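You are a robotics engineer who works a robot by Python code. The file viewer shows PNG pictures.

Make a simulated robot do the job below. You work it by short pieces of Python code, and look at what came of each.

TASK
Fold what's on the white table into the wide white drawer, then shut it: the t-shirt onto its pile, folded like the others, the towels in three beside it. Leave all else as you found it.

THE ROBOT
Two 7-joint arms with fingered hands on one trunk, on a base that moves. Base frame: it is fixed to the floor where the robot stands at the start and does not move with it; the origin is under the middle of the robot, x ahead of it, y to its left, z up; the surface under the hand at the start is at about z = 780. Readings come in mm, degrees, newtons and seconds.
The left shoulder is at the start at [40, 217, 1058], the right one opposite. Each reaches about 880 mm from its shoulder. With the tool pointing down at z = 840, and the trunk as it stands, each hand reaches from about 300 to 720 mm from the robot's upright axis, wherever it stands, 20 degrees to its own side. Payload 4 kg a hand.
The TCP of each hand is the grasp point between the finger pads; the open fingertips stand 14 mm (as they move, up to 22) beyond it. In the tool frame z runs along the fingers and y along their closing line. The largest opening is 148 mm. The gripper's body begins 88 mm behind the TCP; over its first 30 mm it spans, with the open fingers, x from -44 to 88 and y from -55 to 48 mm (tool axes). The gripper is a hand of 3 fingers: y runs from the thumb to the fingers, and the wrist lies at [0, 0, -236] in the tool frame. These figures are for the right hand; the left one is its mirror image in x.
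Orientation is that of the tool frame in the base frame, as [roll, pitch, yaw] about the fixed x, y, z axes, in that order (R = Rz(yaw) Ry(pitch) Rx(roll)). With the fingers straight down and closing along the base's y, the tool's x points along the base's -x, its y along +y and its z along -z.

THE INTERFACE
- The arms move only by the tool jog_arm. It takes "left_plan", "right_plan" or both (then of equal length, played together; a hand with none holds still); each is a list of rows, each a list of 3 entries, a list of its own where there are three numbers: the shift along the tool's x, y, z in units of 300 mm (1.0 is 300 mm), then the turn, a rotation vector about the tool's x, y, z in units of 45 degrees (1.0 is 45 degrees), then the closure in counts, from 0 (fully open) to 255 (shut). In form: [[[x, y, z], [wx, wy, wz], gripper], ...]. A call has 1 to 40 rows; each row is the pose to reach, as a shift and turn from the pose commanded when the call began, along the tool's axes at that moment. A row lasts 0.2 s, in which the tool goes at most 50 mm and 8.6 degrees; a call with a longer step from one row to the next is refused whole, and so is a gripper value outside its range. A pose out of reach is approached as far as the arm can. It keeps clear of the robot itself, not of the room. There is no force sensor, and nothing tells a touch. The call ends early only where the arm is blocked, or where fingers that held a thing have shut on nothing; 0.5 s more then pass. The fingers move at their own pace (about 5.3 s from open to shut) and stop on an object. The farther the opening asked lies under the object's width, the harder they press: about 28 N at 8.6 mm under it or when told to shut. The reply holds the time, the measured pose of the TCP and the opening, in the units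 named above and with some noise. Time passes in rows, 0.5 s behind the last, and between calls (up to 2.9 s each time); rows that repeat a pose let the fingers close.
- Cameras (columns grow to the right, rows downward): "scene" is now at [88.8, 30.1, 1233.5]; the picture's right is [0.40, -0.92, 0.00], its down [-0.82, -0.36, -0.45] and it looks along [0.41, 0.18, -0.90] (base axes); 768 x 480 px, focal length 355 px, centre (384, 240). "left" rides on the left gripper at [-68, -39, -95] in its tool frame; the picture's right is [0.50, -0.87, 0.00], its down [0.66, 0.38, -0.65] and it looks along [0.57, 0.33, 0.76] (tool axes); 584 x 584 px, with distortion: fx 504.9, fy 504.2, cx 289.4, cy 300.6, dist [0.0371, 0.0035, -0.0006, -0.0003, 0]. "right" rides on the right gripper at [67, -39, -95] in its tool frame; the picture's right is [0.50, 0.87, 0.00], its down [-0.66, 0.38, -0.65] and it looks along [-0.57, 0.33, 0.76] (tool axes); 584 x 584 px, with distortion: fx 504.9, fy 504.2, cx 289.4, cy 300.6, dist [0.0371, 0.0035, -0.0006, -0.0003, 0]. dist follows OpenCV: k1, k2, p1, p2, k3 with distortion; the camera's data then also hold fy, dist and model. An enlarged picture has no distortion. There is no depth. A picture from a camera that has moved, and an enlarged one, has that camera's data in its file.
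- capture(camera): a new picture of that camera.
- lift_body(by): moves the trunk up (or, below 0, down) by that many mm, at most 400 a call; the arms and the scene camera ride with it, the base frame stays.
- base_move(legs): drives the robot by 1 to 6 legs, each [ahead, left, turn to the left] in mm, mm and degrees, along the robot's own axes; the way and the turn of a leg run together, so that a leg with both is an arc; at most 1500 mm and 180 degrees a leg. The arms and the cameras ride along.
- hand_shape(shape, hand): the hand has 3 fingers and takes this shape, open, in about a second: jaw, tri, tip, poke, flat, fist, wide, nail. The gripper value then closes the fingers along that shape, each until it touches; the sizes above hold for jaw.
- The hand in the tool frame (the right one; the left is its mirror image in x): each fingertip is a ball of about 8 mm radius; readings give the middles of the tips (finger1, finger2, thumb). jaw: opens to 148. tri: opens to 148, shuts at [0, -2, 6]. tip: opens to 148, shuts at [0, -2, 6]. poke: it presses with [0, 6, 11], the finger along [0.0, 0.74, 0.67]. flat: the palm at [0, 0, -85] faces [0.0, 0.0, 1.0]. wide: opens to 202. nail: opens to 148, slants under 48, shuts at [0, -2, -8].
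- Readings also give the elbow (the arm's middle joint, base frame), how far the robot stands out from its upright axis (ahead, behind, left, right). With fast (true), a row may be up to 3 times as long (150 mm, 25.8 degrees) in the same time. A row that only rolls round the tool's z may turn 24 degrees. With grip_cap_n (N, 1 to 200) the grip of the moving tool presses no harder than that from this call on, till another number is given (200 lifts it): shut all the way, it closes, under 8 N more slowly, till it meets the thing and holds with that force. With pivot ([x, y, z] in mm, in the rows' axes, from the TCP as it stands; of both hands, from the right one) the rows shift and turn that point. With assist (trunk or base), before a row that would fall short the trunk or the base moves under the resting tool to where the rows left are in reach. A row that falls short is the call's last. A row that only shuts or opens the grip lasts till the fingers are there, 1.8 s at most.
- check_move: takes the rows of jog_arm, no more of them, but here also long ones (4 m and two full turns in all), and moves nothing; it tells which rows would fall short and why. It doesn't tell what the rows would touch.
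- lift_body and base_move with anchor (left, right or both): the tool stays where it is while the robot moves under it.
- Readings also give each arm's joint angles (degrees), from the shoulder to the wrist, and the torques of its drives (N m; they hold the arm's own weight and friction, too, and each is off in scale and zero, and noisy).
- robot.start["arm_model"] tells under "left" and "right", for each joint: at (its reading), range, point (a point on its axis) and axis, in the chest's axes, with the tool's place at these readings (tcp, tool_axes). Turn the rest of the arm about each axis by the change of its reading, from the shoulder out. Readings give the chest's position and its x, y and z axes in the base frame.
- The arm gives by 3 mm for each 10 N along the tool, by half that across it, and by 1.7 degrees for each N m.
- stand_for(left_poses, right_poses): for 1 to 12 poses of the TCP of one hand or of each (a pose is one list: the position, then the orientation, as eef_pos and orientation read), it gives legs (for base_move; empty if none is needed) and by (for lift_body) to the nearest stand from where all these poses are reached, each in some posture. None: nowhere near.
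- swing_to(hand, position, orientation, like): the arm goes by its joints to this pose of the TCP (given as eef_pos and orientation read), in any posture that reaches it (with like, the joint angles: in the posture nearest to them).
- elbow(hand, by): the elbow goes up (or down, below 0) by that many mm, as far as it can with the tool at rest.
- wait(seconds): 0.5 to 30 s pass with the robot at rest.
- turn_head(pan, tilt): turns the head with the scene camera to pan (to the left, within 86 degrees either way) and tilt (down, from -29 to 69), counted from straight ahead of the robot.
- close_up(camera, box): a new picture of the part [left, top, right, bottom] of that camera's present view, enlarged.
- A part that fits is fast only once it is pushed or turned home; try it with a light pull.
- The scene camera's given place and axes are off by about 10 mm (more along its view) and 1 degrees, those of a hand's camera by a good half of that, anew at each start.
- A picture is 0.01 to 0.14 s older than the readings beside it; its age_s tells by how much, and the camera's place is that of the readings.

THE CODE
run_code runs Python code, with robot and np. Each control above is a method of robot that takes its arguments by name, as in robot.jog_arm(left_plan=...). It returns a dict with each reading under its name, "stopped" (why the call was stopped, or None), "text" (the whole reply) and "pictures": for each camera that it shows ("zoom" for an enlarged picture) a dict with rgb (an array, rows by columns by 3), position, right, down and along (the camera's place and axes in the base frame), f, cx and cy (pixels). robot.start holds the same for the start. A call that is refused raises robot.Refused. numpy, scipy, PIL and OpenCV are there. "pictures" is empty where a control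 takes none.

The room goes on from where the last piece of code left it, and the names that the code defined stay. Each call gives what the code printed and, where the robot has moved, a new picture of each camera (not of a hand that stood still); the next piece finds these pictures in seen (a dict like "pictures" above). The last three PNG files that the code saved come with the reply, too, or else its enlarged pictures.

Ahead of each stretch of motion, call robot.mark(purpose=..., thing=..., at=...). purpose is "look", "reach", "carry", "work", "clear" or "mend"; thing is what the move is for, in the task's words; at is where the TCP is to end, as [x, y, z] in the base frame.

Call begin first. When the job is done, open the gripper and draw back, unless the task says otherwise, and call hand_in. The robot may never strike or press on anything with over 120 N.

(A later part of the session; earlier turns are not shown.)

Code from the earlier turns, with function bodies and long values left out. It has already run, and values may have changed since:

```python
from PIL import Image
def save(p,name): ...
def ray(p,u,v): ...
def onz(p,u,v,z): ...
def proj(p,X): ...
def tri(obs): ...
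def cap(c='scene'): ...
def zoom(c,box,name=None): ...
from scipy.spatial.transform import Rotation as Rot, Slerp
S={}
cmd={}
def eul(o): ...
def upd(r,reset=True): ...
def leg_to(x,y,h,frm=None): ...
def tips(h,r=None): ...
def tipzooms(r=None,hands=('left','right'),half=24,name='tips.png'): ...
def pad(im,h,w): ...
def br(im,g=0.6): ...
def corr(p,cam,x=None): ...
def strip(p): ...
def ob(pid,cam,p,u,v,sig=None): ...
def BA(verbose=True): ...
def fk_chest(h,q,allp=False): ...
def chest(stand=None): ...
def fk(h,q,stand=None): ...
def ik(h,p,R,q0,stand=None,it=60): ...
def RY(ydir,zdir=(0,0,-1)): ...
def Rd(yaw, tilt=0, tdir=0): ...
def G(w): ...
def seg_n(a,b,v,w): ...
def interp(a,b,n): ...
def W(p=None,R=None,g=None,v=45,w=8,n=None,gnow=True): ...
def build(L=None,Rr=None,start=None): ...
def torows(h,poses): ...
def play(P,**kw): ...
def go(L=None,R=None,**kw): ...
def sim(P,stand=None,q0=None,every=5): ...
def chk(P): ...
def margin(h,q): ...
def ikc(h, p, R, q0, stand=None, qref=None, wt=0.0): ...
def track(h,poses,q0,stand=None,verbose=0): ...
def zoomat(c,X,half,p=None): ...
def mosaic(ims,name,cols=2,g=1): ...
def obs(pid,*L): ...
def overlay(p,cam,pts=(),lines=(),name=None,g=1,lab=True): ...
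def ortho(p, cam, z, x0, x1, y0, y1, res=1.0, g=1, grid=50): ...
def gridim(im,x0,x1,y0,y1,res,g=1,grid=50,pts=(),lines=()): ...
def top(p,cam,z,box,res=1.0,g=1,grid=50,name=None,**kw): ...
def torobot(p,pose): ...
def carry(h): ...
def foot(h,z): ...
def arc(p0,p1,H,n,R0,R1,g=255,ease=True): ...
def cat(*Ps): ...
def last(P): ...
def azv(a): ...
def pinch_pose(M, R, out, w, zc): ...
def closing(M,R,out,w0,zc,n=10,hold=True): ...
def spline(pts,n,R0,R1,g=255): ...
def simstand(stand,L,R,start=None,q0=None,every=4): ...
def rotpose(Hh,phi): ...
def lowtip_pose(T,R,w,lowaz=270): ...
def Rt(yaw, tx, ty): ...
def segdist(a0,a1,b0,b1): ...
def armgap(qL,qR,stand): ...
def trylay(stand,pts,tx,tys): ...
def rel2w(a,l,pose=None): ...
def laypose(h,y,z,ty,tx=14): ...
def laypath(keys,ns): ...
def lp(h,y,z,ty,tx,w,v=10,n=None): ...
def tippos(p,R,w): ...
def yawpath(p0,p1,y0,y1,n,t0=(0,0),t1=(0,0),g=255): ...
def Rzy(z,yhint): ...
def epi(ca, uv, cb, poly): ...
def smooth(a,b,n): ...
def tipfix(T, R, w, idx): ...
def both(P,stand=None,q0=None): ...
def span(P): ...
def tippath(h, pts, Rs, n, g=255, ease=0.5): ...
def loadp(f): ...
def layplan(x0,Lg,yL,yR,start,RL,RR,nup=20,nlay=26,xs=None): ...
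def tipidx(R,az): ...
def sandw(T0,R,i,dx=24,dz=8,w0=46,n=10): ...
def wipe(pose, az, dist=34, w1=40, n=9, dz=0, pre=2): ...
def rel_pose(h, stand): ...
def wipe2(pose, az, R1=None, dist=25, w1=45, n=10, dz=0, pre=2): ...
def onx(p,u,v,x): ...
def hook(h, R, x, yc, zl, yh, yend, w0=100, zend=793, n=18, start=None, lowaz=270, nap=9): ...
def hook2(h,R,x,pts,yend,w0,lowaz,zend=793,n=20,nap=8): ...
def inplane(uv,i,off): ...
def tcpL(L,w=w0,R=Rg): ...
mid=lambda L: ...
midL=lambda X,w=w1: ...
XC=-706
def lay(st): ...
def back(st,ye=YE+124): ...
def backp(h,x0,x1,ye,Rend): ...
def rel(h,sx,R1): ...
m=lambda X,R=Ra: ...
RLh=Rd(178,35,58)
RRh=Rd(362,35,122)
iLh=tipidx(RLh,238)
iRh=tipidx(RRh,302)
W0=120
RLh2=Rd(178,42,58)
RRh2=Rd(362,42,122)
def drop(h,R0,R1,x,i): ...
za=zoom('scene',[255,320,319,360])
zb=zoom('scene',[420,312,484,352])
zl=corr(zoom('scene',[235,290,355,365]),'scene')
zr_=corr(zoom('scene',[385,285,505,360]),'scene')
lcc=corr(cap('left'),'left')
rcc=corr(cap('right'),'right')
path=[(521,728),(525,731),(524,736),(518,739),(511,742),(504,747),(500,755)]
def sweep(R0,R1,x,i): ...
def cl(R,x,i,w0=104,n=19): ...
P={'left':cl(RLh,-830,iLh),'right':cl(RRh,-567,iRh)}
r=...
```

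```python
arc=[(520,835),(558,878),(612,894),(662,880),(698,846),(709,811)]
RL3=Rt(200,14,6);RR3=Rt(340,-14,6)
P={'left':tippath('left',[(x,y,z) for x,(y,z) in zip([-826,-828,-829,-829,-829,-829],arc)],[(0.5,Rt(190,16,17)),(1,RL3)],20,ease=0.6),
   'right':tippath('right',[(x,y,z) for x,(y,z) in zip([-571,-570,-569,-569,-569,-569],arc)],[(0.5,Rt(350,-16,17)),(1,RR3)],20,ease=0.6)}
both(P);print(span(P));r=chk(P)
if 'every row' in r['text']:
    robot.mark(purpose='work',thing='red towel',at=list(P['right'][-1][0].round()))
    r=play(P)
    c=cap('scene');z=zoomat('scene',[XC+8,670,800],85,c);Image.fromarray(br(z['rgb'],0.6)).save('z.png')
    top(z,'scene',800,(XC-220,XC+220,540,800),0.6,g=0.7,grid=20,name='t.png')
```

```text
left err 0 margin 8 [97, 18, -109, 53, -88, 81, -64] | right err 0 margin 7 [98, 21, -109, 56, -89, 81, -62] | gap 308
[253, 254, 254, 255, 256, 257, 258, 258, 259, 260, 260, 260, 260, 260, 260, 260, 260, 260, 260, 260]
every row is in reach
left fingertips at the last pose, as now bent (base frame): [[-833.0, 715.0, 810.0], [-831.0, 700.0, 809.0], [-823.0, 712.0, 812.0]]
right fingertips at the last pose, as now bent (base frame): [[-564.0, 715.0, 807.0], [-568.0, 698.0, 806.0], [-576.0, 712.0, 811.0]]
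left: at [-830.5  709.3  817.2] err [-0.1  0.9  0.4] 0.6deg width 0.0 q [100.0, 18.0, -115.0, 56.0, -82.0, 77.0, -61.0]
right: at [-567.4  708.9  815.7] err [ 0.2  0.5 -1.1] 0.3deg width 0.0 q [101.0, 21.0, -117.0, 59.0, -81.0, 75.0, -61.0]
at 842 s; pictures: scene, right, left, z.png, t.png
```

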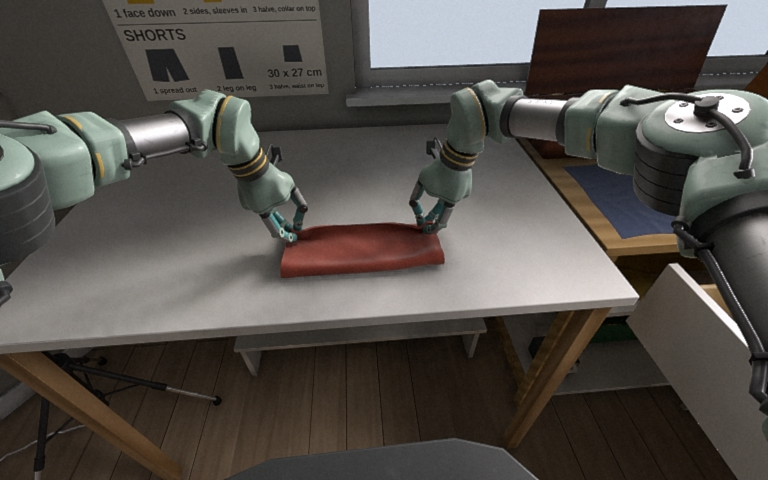

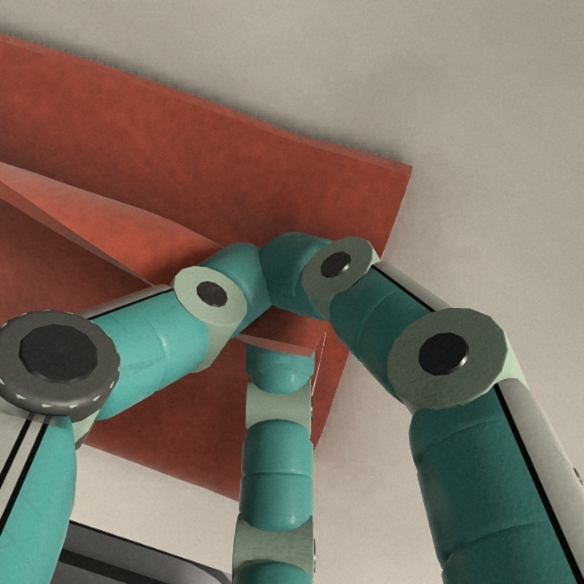

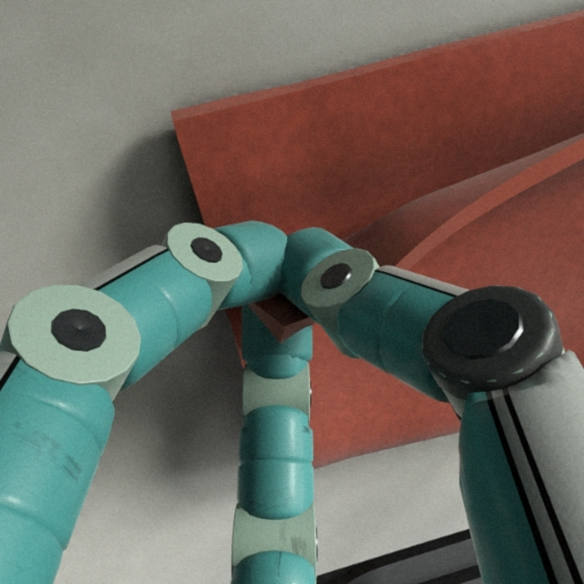

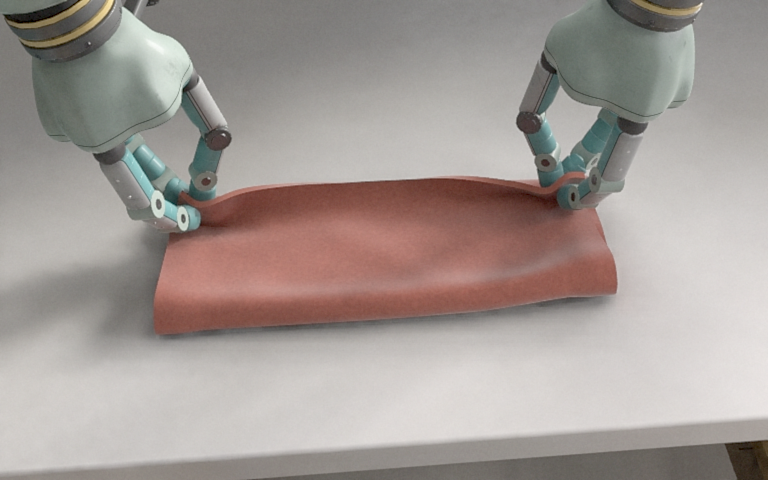

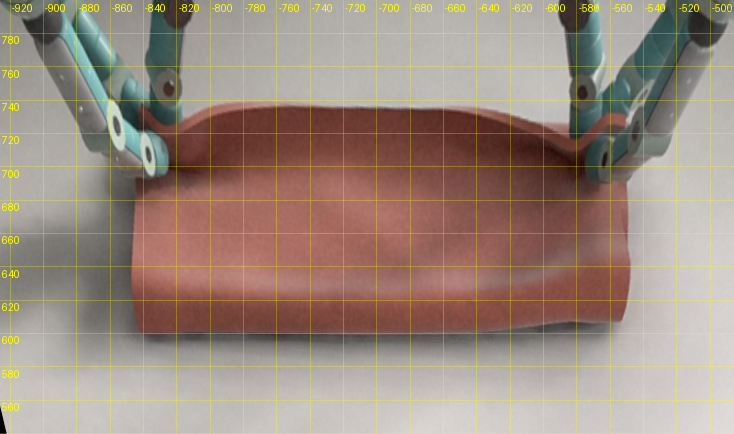

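```python
P={'left':wipe2((*cmd['left'],255),90,Rt(205,10,18),dist=22,w1=45,n=11,dz=-4),
   'right':wipe2((*cmd['right'],255),90,Rt(335,-10,18),dist=22,w1=45,n=11,dz=-1)}
for h in P:
    print(tippos(*P[h][-1][:2],45).round())
    p,R,g=P[h][-1];P[h]+=[(p+np.array(d,float),R,g) for d in[(0,3,6),(0,4,18),(0,2,34)]]
both(P);r=chk(P)
if 'every row' in r['text']:
    robot.mark(purpose='clear',thing='red towel',at=list(P['right'][-1][0].round()))
    r=play(P,grip_cap_n=200)
    c=cap('scene');z=zoomat('scene',[XC+8,670,800],85,c);Image.fromarray(br(z['rgb'],0.6)).save('z.png')
    top(z,'scene',797,(XC-220,XC+220,540,800),0.6,g=0.7,grid=20,name='t.png')
```

```text
[[-831.  721.  805.]
 [-854.  768.  817.]
 [-801.  762.  824.]]
[[-544.  768.  820.]
 [-567.  721.  808.]
 [-597.  762.  827.]]
left err 0 margin 35 [101, 17, -111, 56, -93, 72, -50] | right err 0 margin 34 [102, 20, -111, 58, -94, 73, -49] | gap 294
every row is in reach
left fingertips at the last pose, as now bent (base frame): [[-832.0, 757.0, 850.0], [-830.0, 744.0, 844.0], [-823.0, 755.0, 851.0]]
right fingertips at the last pose, as now bent (base frame): [[-566.0, 759.0, 852.0], [-567.0, 743.0, 845.0], [-576.0, 755.0, 852.0]]
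left: at [-830.4  750.6  855. ] err [-0.6  0.4 -0.1] 0.2deg width 45.5 q [104.0, 17.0, -116.0, 58.0, -88.0, 69.0, -48.0]
right: at [-568.5  750.4  856.6] err [-0.3  0.2 -1.5] 0.2deg width 45.5 q [105.0, 20.0, -118.0, 60.0, -88.0, 68.0, -47.0]
at 848 s; pictures: scene, right, left, z.png, t.png
```

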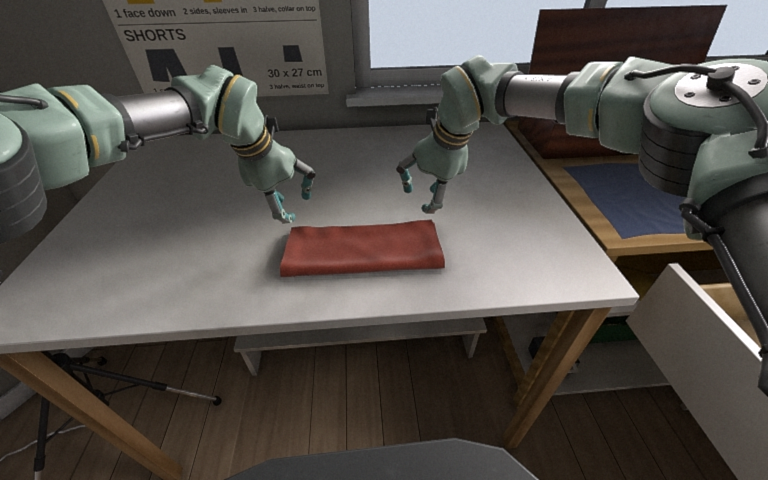

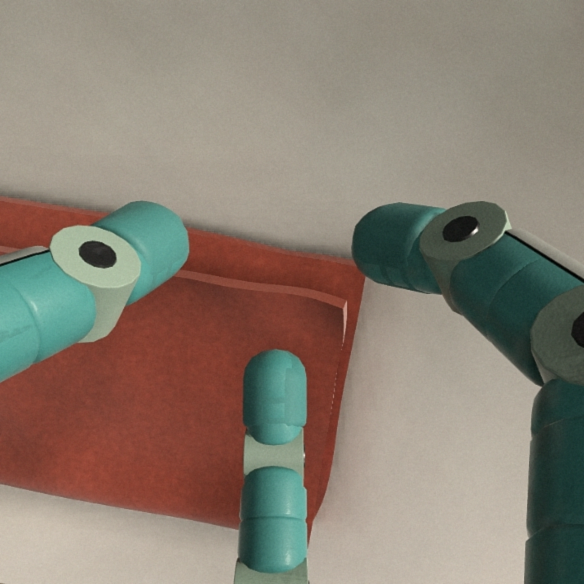

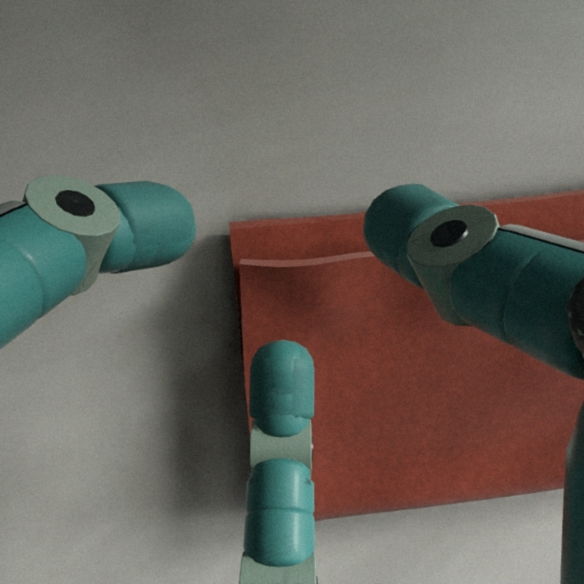

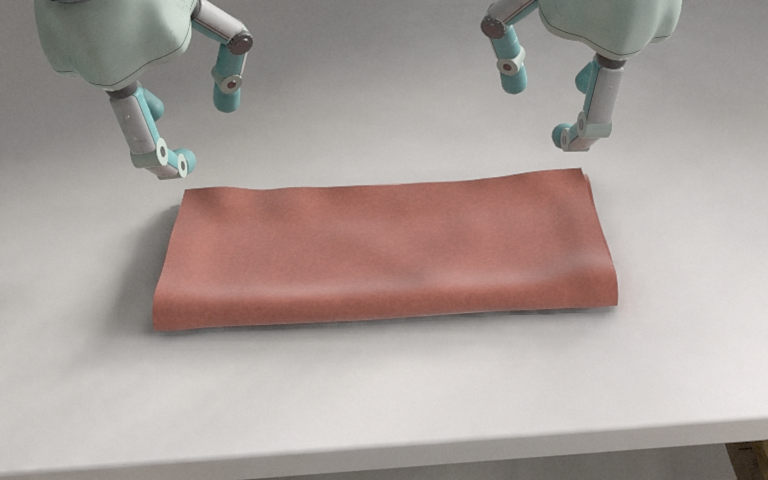

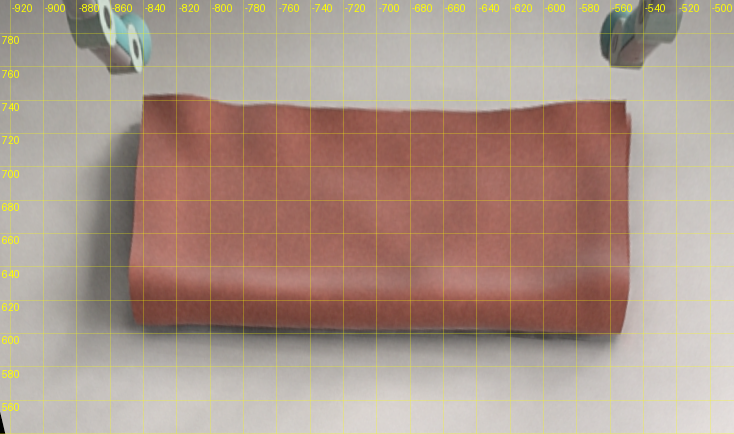

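```python
XF=-715;gP=G(76)
R0p=Rd(335)
rowsR=tippath('right',[(-630,705,845),(-661,680,822)],[(1,R0p)],8,g=gP,ease=0.4)
rowsR+=[(np.array([-663,679,z],float),R0p,gP) for z in (816,808,803,801.5)]
n=22
for k in range(1,n+1):
    t=k/n;a=min(1,t/0.78);a=0.4*a+0.6*(1-np.cos(np.pi*a))/2;s=t**1.8 if t<1 else 1;s=0.5*s+0.5*(1-np.cos(np.pi*t**1.3))/2
    rowsR.append((np.array([-663+(XF+663)*(0.5*t+0.5*a),679+(600-679)*s,801.5]),Rd(335-93*a+3*max(0,(t-0.78)/0.22)),gP))
RLc=Rd(200,38,80)
rowsL=tippath('left',[(-875,690,868),(-905,560,872)],[(1,Rd(200,30,72))],16,g=G(118),ease=0.7);rowsL+=[rowsL[-1]]*(len(rowsR)-len(rowsL))
P={'left':rowsL,'right':rowsR};both(P);r=chk(P)
if 'every row' in r['text']:
    robot.mark(purpose='work',thing='red towel',at=list(rowsR[-1][0].round()))
    r=play(P);print(tips('right').round())
    c=cap('scene');z=zoomat('scene',[XF,620,800],110,c);Image.fromarray(br(z['rgb'],0.6)).save('z.png')
    top(z,'scene',792,(XF-160,XF+160,440,820),0.7,g=0.7,grid=20,name='t.png')
```

```text
left err 0 margin 20 [111, 51, -110, 124, -128, 73, -13] | right err 0 margin 25 [93, 7, -98, 71, -116, 102, 58] | gap 224
every row is in reach
left fingertips at the last pose, as now bent (base frame): [[-929.0, 578.0, 877.0], [-908.0, 534.0, 856.0], [-876.0, 568.0, 881.0]]
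right fingertips at the last pose, as now bent (base frame): [[-698.0, 576.0, 795.0], [-745.0, 598.0, 794.0], [-702.0, 629.0, 794.0]]
left: at [-906.   557.   876.8] err [-0.1 -0.1 -0.4] 0.2deg width 116.5 q [122.0, 47.0, -124.0, 124.0, -123.0, 63.0, -6.0]
right: at [-716.   602.1  803.3] err [-1.   2.1  1.8] 0.5deg width 76.2 q [108.0, 2.0, -125.0, 72.0, -82.0, 77.0, 62.0]
[[-690.  564.  798.]
 [-762.  598.  796.]
 [-695.  644.  798.]]
at 856 s; pictures: scene, right, left, z.png, t.png
```

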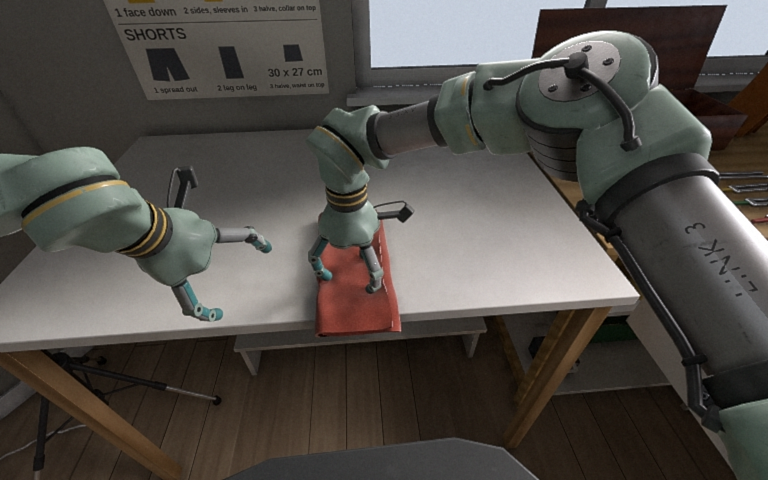

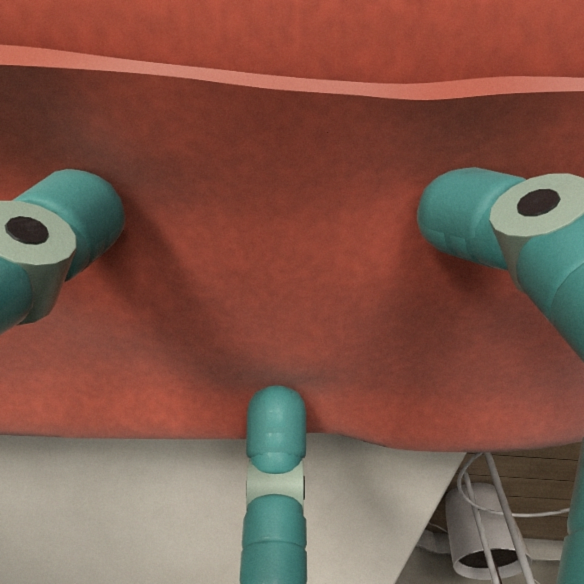

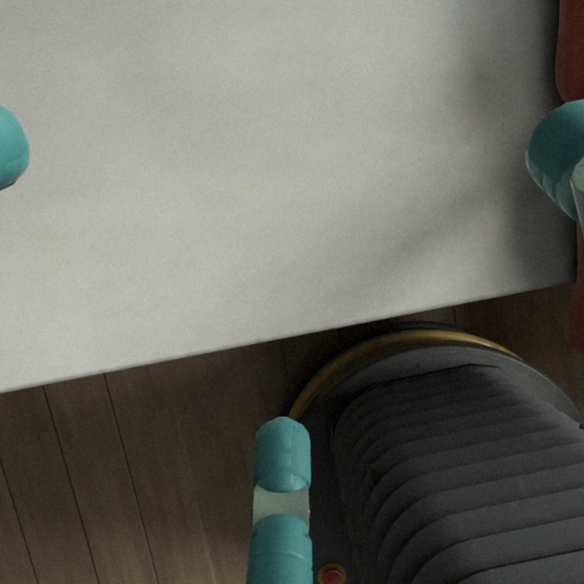

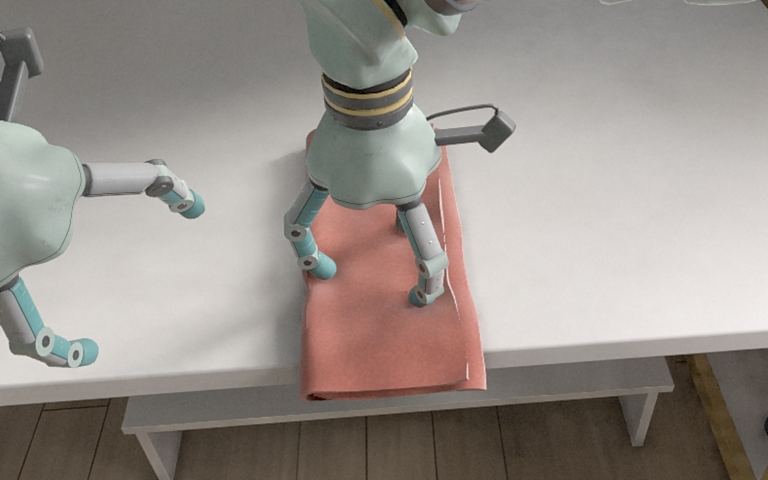

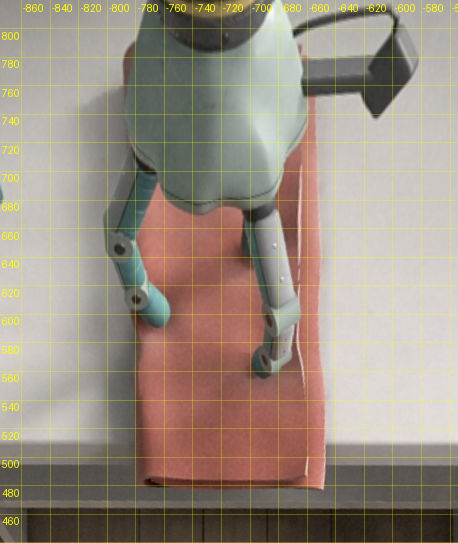

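```python
iLc=tipidx(RLc,260);W1=120
pr=cmd['right'][0]
rowsR=tippath('right',[pr+[0,0,22],pr+[25,0,75],(-560,580,945),(-410,555,975)],[(0.2,cmd['right'][1]),(1,Rd(270,10,95))],20,g=gP,ease=0.8)
rowsR=[(p,R,gP if k<6 else G(40)) for k,(p,R,g) in enumerate(rowsR)]
hov=tipfix([-714,460,782],RLc,W1,iLc)
rowsL=[(*cmd['left'],G(W1))]*7+tippath('left',[(-810,525,858),hov+RLc.apply([0,0,6])],[(1,RLc)],13,g=G(W1),ease=0.8)
P={'left':rowsL,'right':rowsR};both(P);r=chk(P);print(span(P),tippos(hov,RLc,W1).round())
if 'every row' in r['text']:
    robot.mark(purpose='reach',thing='red towel',at=[-712,510,800])
    r=play(P)
    c=cap('scene');z=zoomat('scene',[XF,560,790],70,c);Image.fromarray(br(z['rgb'],0.6)).save('z.png');zc=corr(z,'scene');lcc=corr(cap('left'),'left')
```

```text
left err 0 margin 11 [114, 8, -122, 128, -150, 81, 39] | right err 0 margin 27 [126, 50, -112, 100, -106, 103, 14] | gap 223
every row is in reach
left fingertips at the last pose, as now bent (base frame): [[-757.0, 550.0, 844.0], [-713.0, 462.0, 782.0], [-644.0, 529.0, 843.0]]
right fingertips at the last pose, as now bent (base frame): [[-370.0, 533.0, 969.0], [-450.0, 533.0, 970.0], [-410.0, 601.0, 982.0]]
[206, 203, 200, 201, 207, 219, 237, 255, 272, 287, 300, 310, 317, 322, 325, 327, 329, 331, 332, 334] [[-714.  460.  782.]
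 [-758.  550.  845.]
 [-642.  529.  845.]]
left: at [-705.3  510.   827.9] err [-0.   0.5 -1. ] 0.2deg width 119.1 q [110.0, 10.0, -118.0, 129.0, -153.0, 87.0, 34.0]
right: at [-410.1  554.4  979.9] err [-0.2  0.4 -1. ] 0.2deg width 40.7 q [136.0, 47.0, -127.0, 101.0, -95.0, 92.0, 16.0]
at 861 s; pictures: scene, right, left, z.png
```

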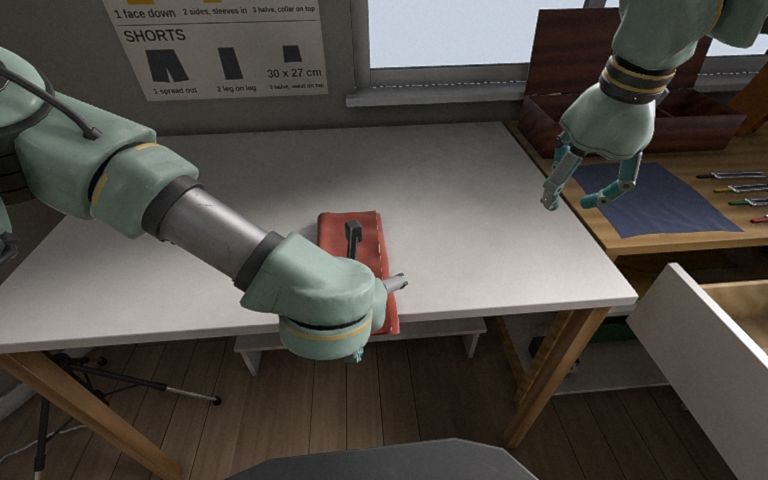

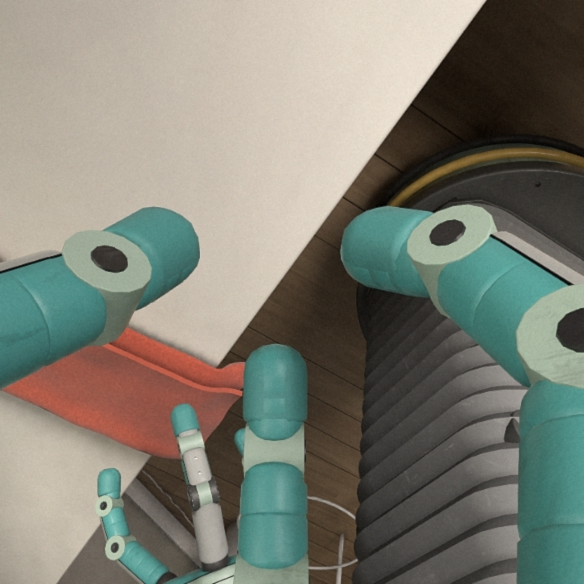

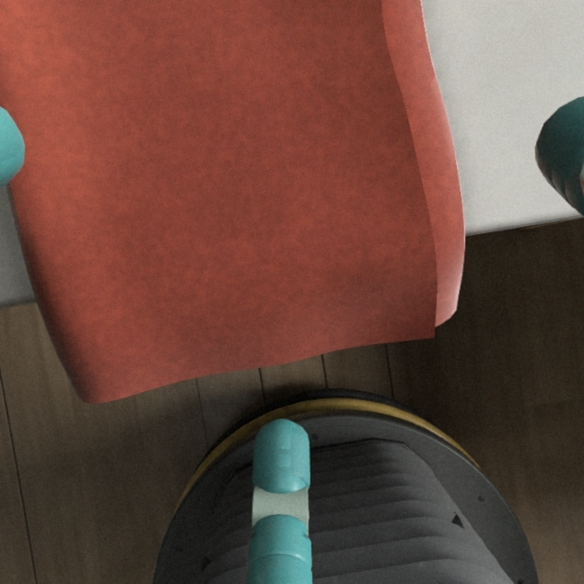

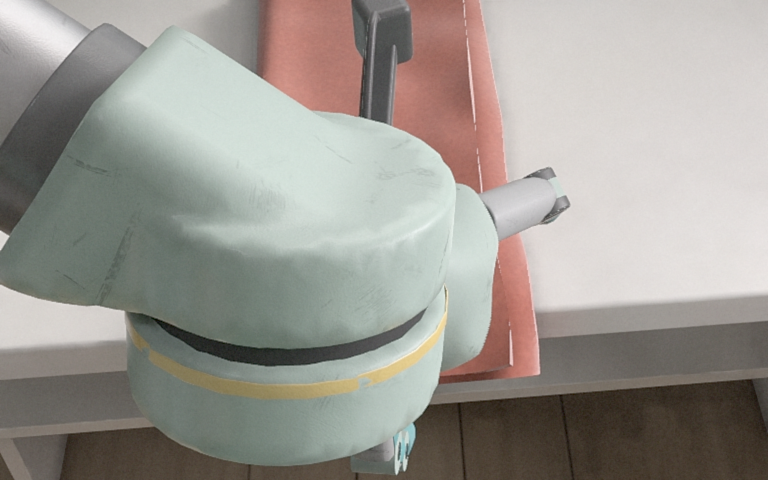

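```python
print(tri([(zc,512,366),(lcc,434,338)]),tri([(zc,539,375),(lcc,453,322)]))
print([onz(lcc,*uv,797).round() for uv in[(90,402),(260,365),(10,190)]],[onz(lcc,*uv,785).round() for uv in[(465,235),(440,90)]])
rcc=corr(cap('right'),'right');zr=zoom('right',[170,330,270,430]);Image.fromarray(br(zr['rgb'],0.7)).save('z.png')
```

```text
(array([-659.1,  487.5,  782.8]), [1.2, 1.2]) (array([-647. ,  490.1,  769.2]), [0.3, 0.3])
[array([-770.,  487.,  797.]), array([-716.,  490.,  797.]), array([-782.,  555.,  797.])] [array([-644.,  520.,  785.]), array([-645.,  567.,  785.])]
at 861 s; pictures: z.png
```

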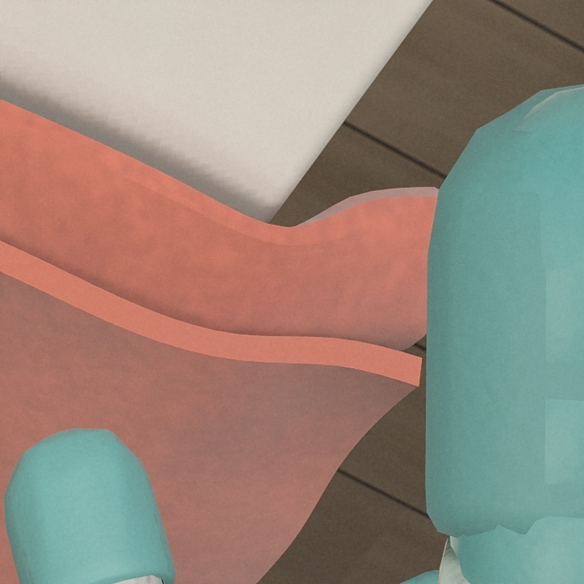

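```python
pts=[(467,766),(474,755),(485,749),(498,748),(507,748),(512,748.5)]
aL,cL=hook2('left',RLc,-714,pts,504,W1,260,zend=794,nap=2,n=22)
P={'left':aL+cL};both(P);r=chk(P)
if 'every row' in r['text']:
    robot.mark(purpose='reach',thing='red towel',at=list(cL[-1][0].round()))
    r=play(P,grip_cap_n=22);print(tips('left').round(),S['left_fingertips'])
    zr=zoom('right',[90,310,290,510]);Image.fromarray(br(zr['rgb'],0.7)).save('z.png')
```

```text
left err 0 margin 9 [111, 8, -125, 129, -155, 81, 41] | 
every row is in reach
left fingertips at the last pose, as now bent (base frame): [[-765.0, 550.0, 821.0], [-722.0, 461.0, 758.0], [-650.0, 530.0, 821.0]]
left: at [-713.3  510.3  804.9] err [-0.3  0.6 -1.2] 0.2deg width 20.0 q [108.0, 10.0, -121.0, 129.0, -157.0, 87.0, 36.0]
[[-721.  519.  805.]
 [-713.  503.  794.]
 [-699.  516.  807.]] [[-9.6, 5.4, 3.7], [11.4, 4.5, 4.0], [-0.2, -14.9, 3.8]]
at 868 s; pictures: scene, left, z.png
```

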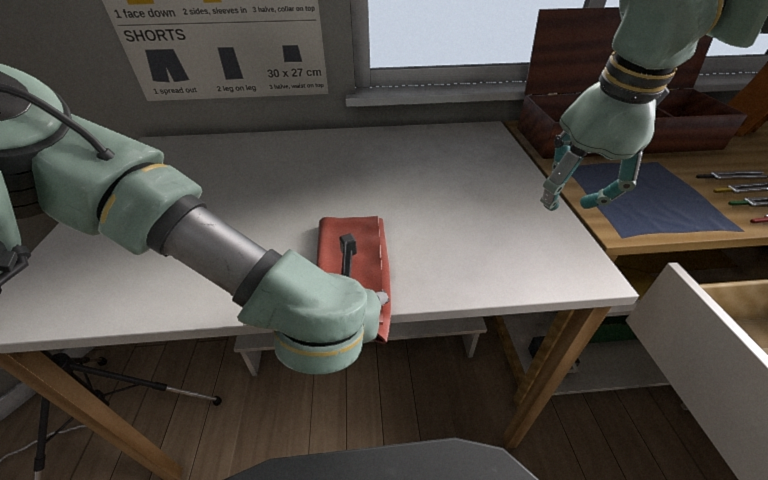

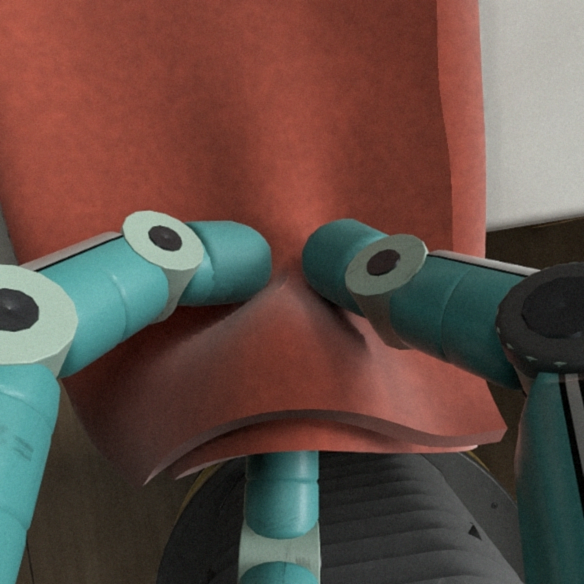

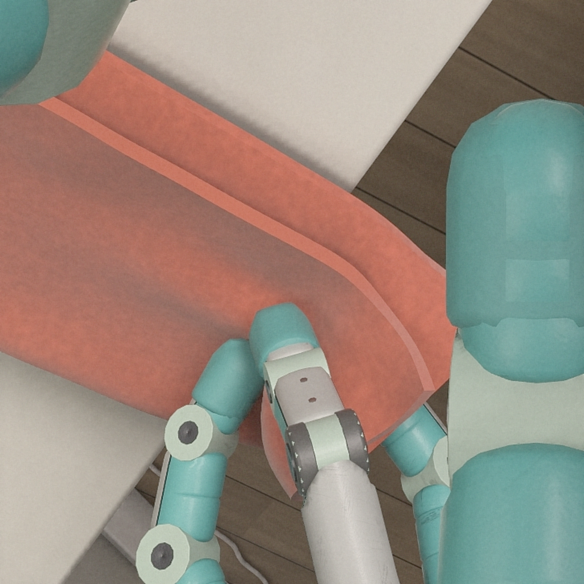

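```python
P={'left':tippath('left',[(-712,524,860),(-711,565,950),(-709,595,1035),(-706,580,1100)],[(1,Rd(208,25,88))],18,ease=0.6)}
both(P);r=chk(P)
if 'every row' in r['text']:
    robot.mark(purpose='carry',thing='red towel',at=[30,428,665])
    r=play(P);print(S['left_fingertips'])
    c=cap('scene');z=zoomat('scene',[-706,580,960],130,c);Image.fromarray(br(z['rgb'],0.6)).save('z.png')
```

```text
left err 0 margin 11 [135, 10, -107, 83, -96, 94, -22] | 
every row is in reach
left fingertips at the last pose, as now bent (base frame): [[-714.0, 584.0, 1104.0], [-704.0, 568.0, 1096.0], [-692.0, 585.0, 1104.0]]
left: at [-704.4  576.8 1104.5] err [ 1.7 -0.7 -0.9] 0.5deg width 17.0 q [134.0, 10.0, -104.0, 84.0, -100.0, 97.0, -22.0]
[[-10.5, 6.3, 3.6], [10.8, 6.3, 4.0], [0.4, -13.1, 3.8]]
at 872 s; pictures: scene, left, z.png
```

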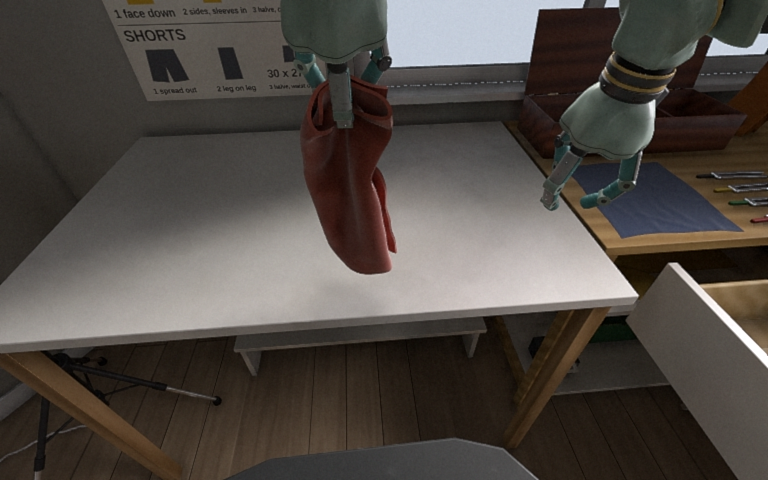

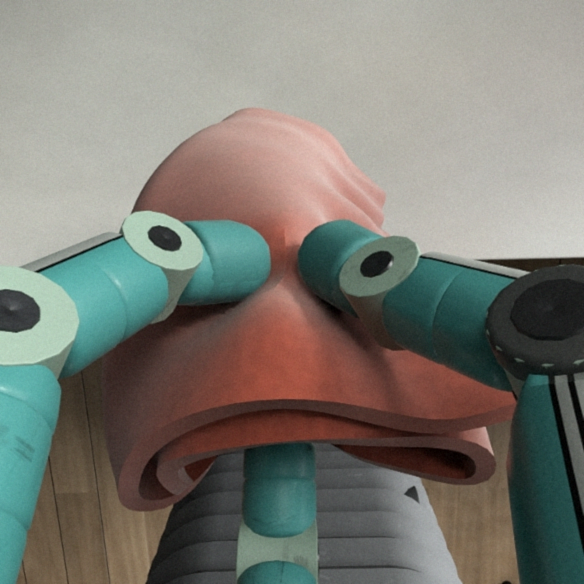

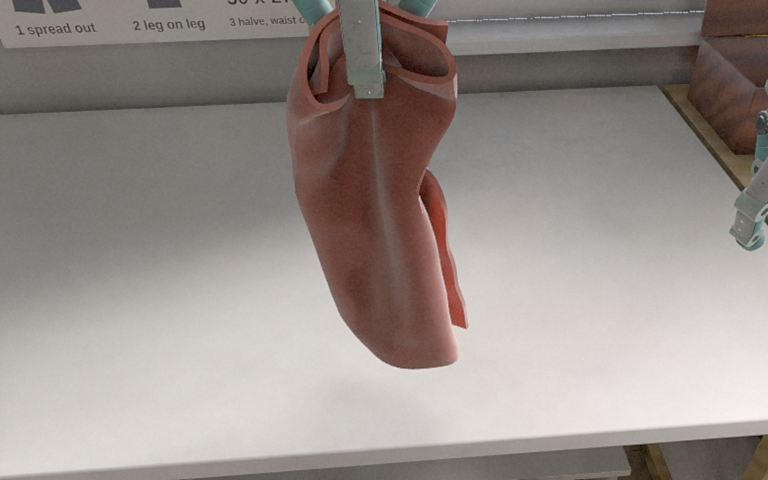

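```python
leg=leg_to(-430,226,-2);print(leg)
robot.mark(purpose='carry',thing='red towel',at=[30,428,665])
r=upd(robot.base_move(legs=[leg]))
r=upd(robot.turn_head(pan=4,tilt=48),reset=False)
print(S['robot x, y, heading'],S['left_eef_pos'],S['left_orientation'],S['right_eef_pos'],S['chest position'],S['left_fingertips'])
c=cap('scene');z=zoom('scene',[210,190,420,370]);l=cap('left')
top(z,'scene',615,(-50,380,300,600),0.8,g=0.8,name='t.png');top(l,'left',615,(-50,380,300,600),0.8,g=0.7,name='t2.png');
```

```text
[362.53701261488436, -71.56590359908269, -92.8]
[-420.0, 223.3, -3.0] [111.3, 191.4, 1104.6] [-167.2, 21.8, -153.1] [70.9, -101.3, 979.7] [-416.3, 220.9, 1044.3] [[-8.6, 6.2, 3.8], [13.4, 2.4, 4.1], [1.0, -14.3, 4.8]]
at 878 s; pictures: scene, right, left, t.png, t2.png
```

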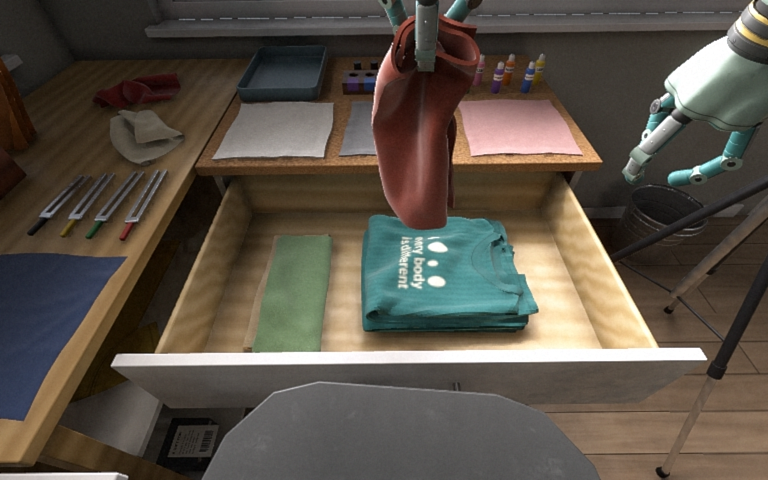

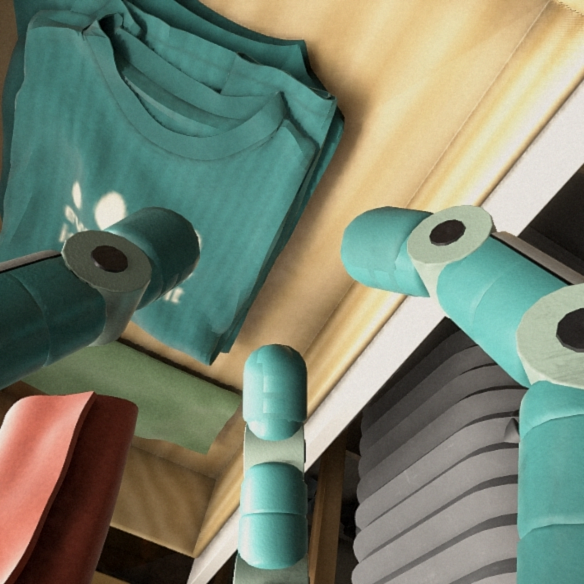

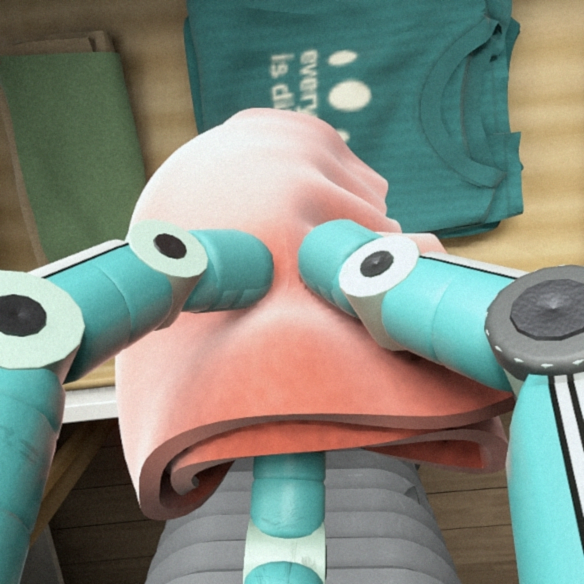

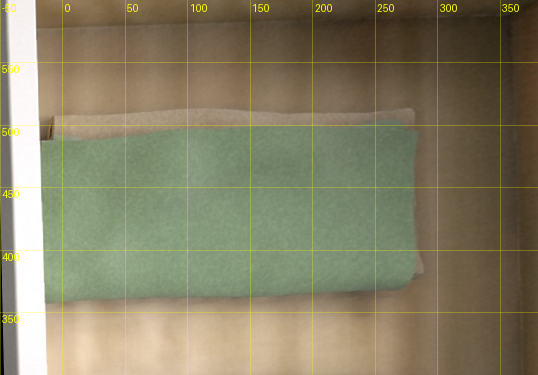

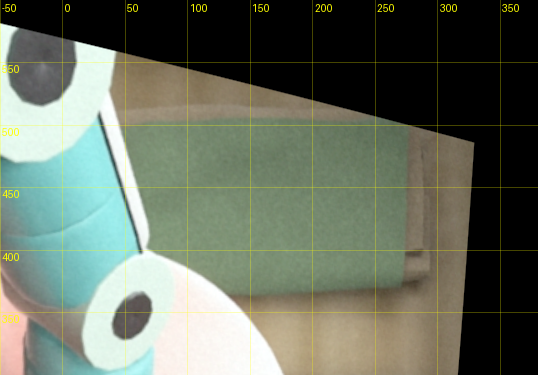

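```python
z=zoom('scene',[350,140,510,240]);zc=corr(z,'scene');zr=zoom('right',[0,370,200,570]);zrc=corr(zr,'right');rcc=corr(cap('right'),'right')
mosaic([z,zr],'z.png',g=0.65)
```

```text
cell 768 584
at 879 s; pictures: z.png
```

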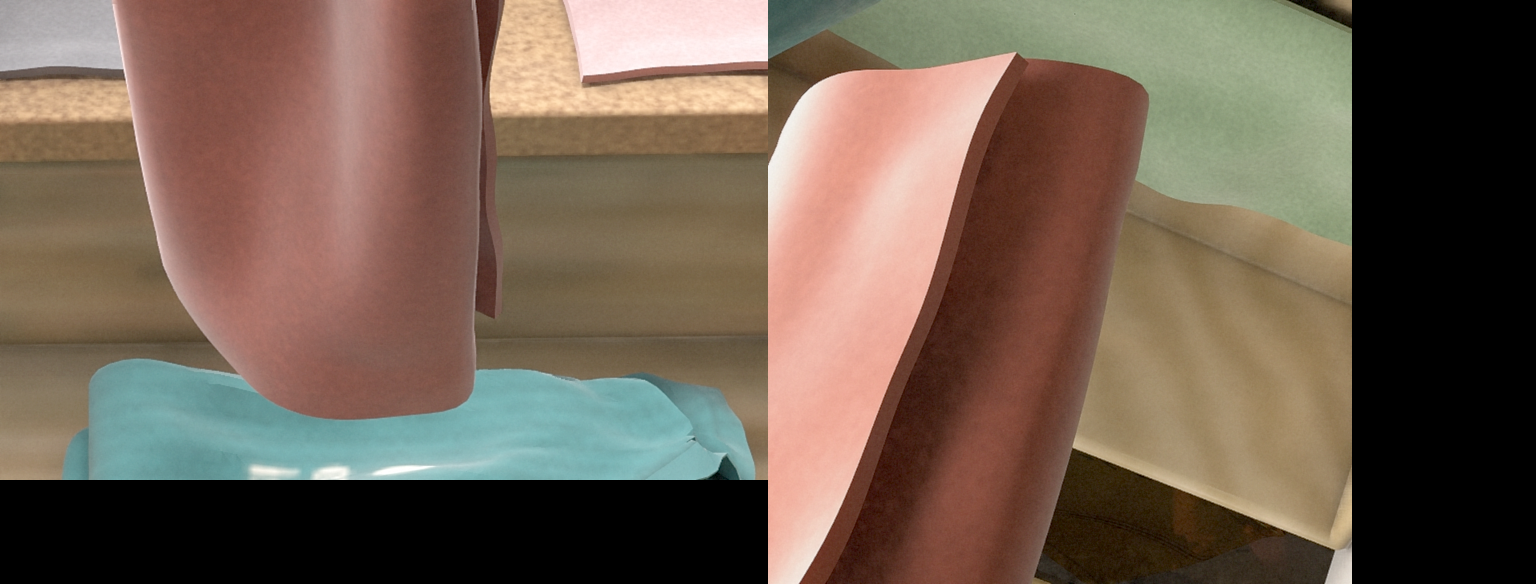

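```python
F,e=tri([(zc,496,317),(zrc,252,56)]);print('flap corner',F.round(),e)
for uv in[(165,270),(215,350),(290,410),(350,418),(420,413),(470,400)]: print('base',uv,onz(zc,*uv,F[2]-3).round())
for uv in[(380,90),(330,68),(280,60),(170,68),(80,72),(30,100)]: print('side',uv,onz(zrc,*uv,F[2]).round())
print(cmd['left'][0]+cmd['left'][1].apply([0,0,6]))
```

```text
flap corner [127. 127. 859.] [0.3, 0.3]
base (165, 270) [153. 239. 856.]
base (215, 350) [113. 221. 856.]
base (290, 410) [ 85. 197. 856.]
base (350, 418) [ 82. 178. 856.]
base (420, 413) [ 84. 155. 856.]
base (470, 400) [ 91. 139. 856.]
side (380, 90) [ 97. 118. 859.]
side (330, 68) [109. 118. 859.]
side (280, 60) [120. 123. 859.]
side (170, 68) [143. 144. 859.]
side (80, 72) [163. 160. 859.]
side (30, 100) [173. 180. 859.]
[ 114.   190.4 1099.1]
at 879 s; pictures: none, as the robot has not moved
```

```python
R1=Rd(143,25,22)
P={'left':tippath('left',[(200,360,1066),(256,430,985),(272,440,900)],[(0.8,R1),(1,R1)],18,ease=0.8)}
both(P);r=chk(P)
if 'every row' in r['text']:
    robot.mark(purpose='carry',thing='red towel',at=[20,432,668])
    r=play(P)
    robot.wait(seconds=1.0)
    z=zoom('scene',[200,100,392,280]);Image.fromarray(br(z['rgb'],0.6)).save('z.png');zc=corr(z,'scene')
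```

```text
left err 0 margin 34 [109, 29, -112, 74, -120, 87, -15] | 
every row is in reach
left fingertips at the last pose, as now bent (base frame): [[270.0, 450.0, 904.0], [262.0, 432.0, 896.0], [282.0, 432.0, 904.0]]
left: at [269.3 439.5 905.7] err [-0.3  0.4  0.3] 0.2deg width 16.6 q [113.0, 28.0, -118.0, 75.0, -114.0, 83.0, -11.0]
at 885 s; pictures: scene, left, z.png
```

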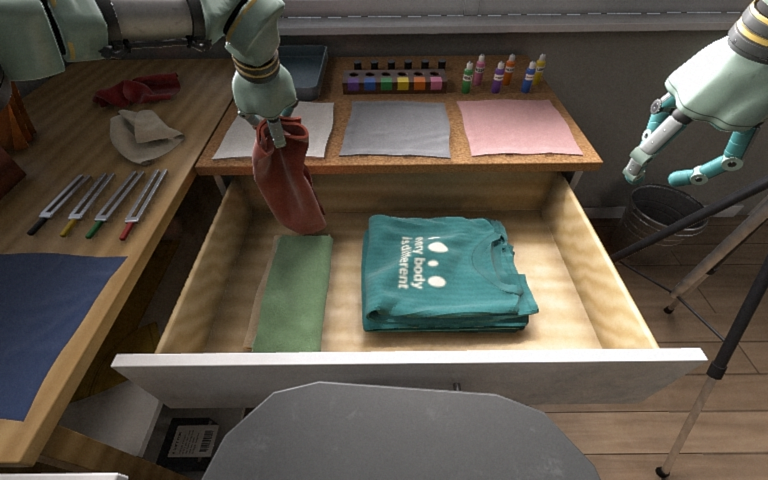

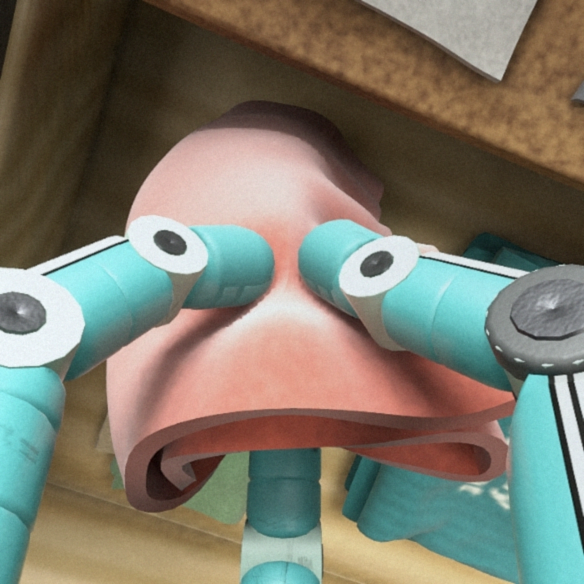

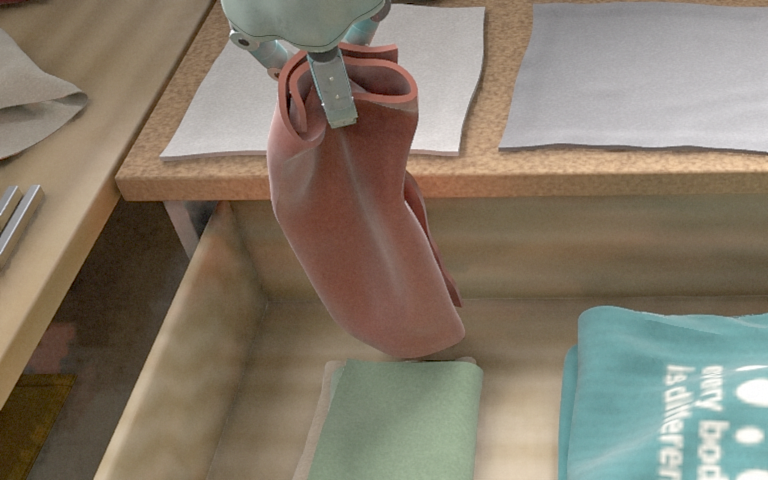

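```python
for uv in[(330,312),(355,340),(385,355),(410,358),(440,350),(464,338),(461,305)]: print(uv,onz(zc,*uv,657).round())
print([onz(zc,*uv,618).round() for uv in[(348,360),(478,363),(328,362)]])
```

```text
(330, 312) [302. 505. 657.]
(355, 340) [267. 475. 657.]
(385, 355) [250. 446. 657.]
(410, 358) [247. 423. 657.]
(440, 350) [257. 399. 657.]
(464, 338) [271. 380. 657.]
(461, 305) [312. 389. 657.]
[array([279., 493., 618.]), array([277., 374., 618.]), array([276., 511., 618.])]
at 885 s; pictures: none, as the robot has not moved
```

```python
P={'left':tippath('left',[(279,439,880),(276,438,862),(243,437,835),(192,436,795),(134,434,742),(80,433,691),(34,432,661)],[(0.12,Rd(141,25,20)),(0.45,Rd(130,24,9)),(0.75,Rd(122,21,2)),(1,Rd(121,16,1))],24,ease=0.6)}
both(P);r=chk(P)
if 'every row' in r['text']:
    robot.mark(purpose='carry',thing='red towel',at=[32,432,667])
    r=play(P)
    z=zoom('scene',[195,190,405,370],'z.png');print(tips('left').round())
```

```text
left err 0 margin 16 [88, 47, -120, 123, -148, 76, 10] | 
every row is in reach
left fingertips at the last pose, as now bent (base frame): [[39.0, 441.0, 664.0], [21.0, 430.0, 659.0], [41.0, 420.0, 664.0]]
left: at [ 32.  432.3 666.9] err [-0.3  0.3  0.1] 0.3deg width 16.6 q [93.0, 45.0, -127.0, 124.0, -147.0, 72.0, 16.0]
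[[ 37. 441. 666.]
 [ 20. 429. 658.]
 [ 40. 421. 665.]]
at 892 s; pictures: scene, left, z.png
```

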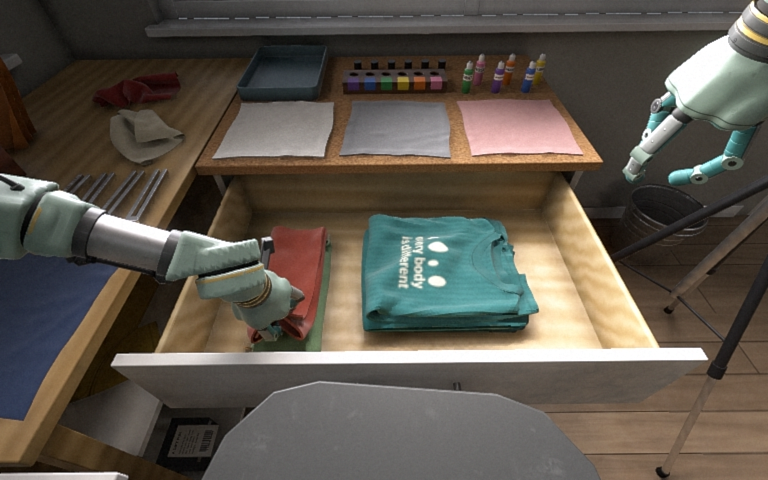

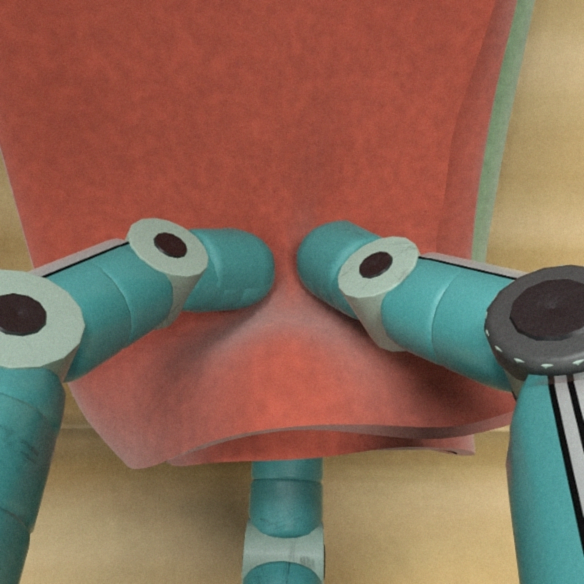

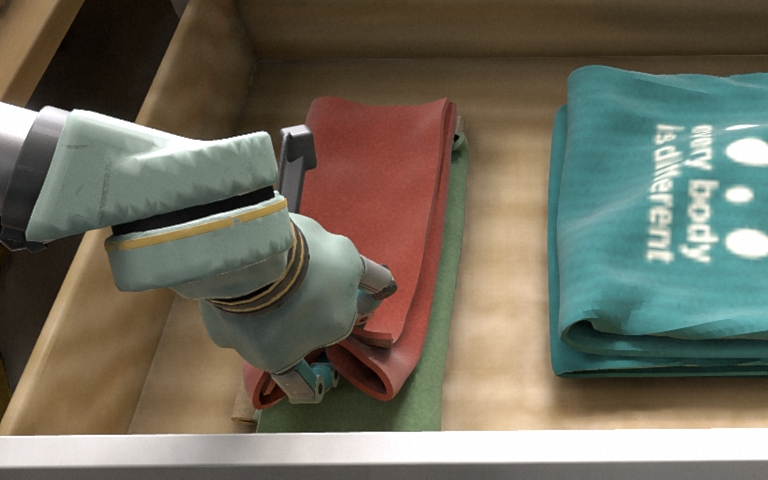

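```python
lcc=corr(cap('left'),'left');cc=corr(cap('scene'),'scene')
print([onz(lcc,*uv,583).round() for uv in[(80,428),(500,430)]],[onz(cc,*uv,754).round() for uv in[(130,354),(400,351),(690,348)]])
z=zoom('scene',[280,215,360,265]);Image.fromarray(br(z['rgb'],0.6)).save('z.png')
zc=corr(zoom('scene',[195,190,405,370]),'scene');print([onz(zc,*uv,640).round() for uv in[(315,98),(450,99),(400,365)]],onz(zc,460,140,620).round())
```

```text
[array([-79., 530., 583.]), array([-72., 327., 583.])] [array([-86., 608., 754.]), array([-73., 212., 754.]), array([ -60., -211.,  754.])]
[array([284., 509., 640.]), array([285., 388., 640.]), array([ 23., 387., 640.])] [254. 377. 620.]
at 892 s; pictures: z.png
```

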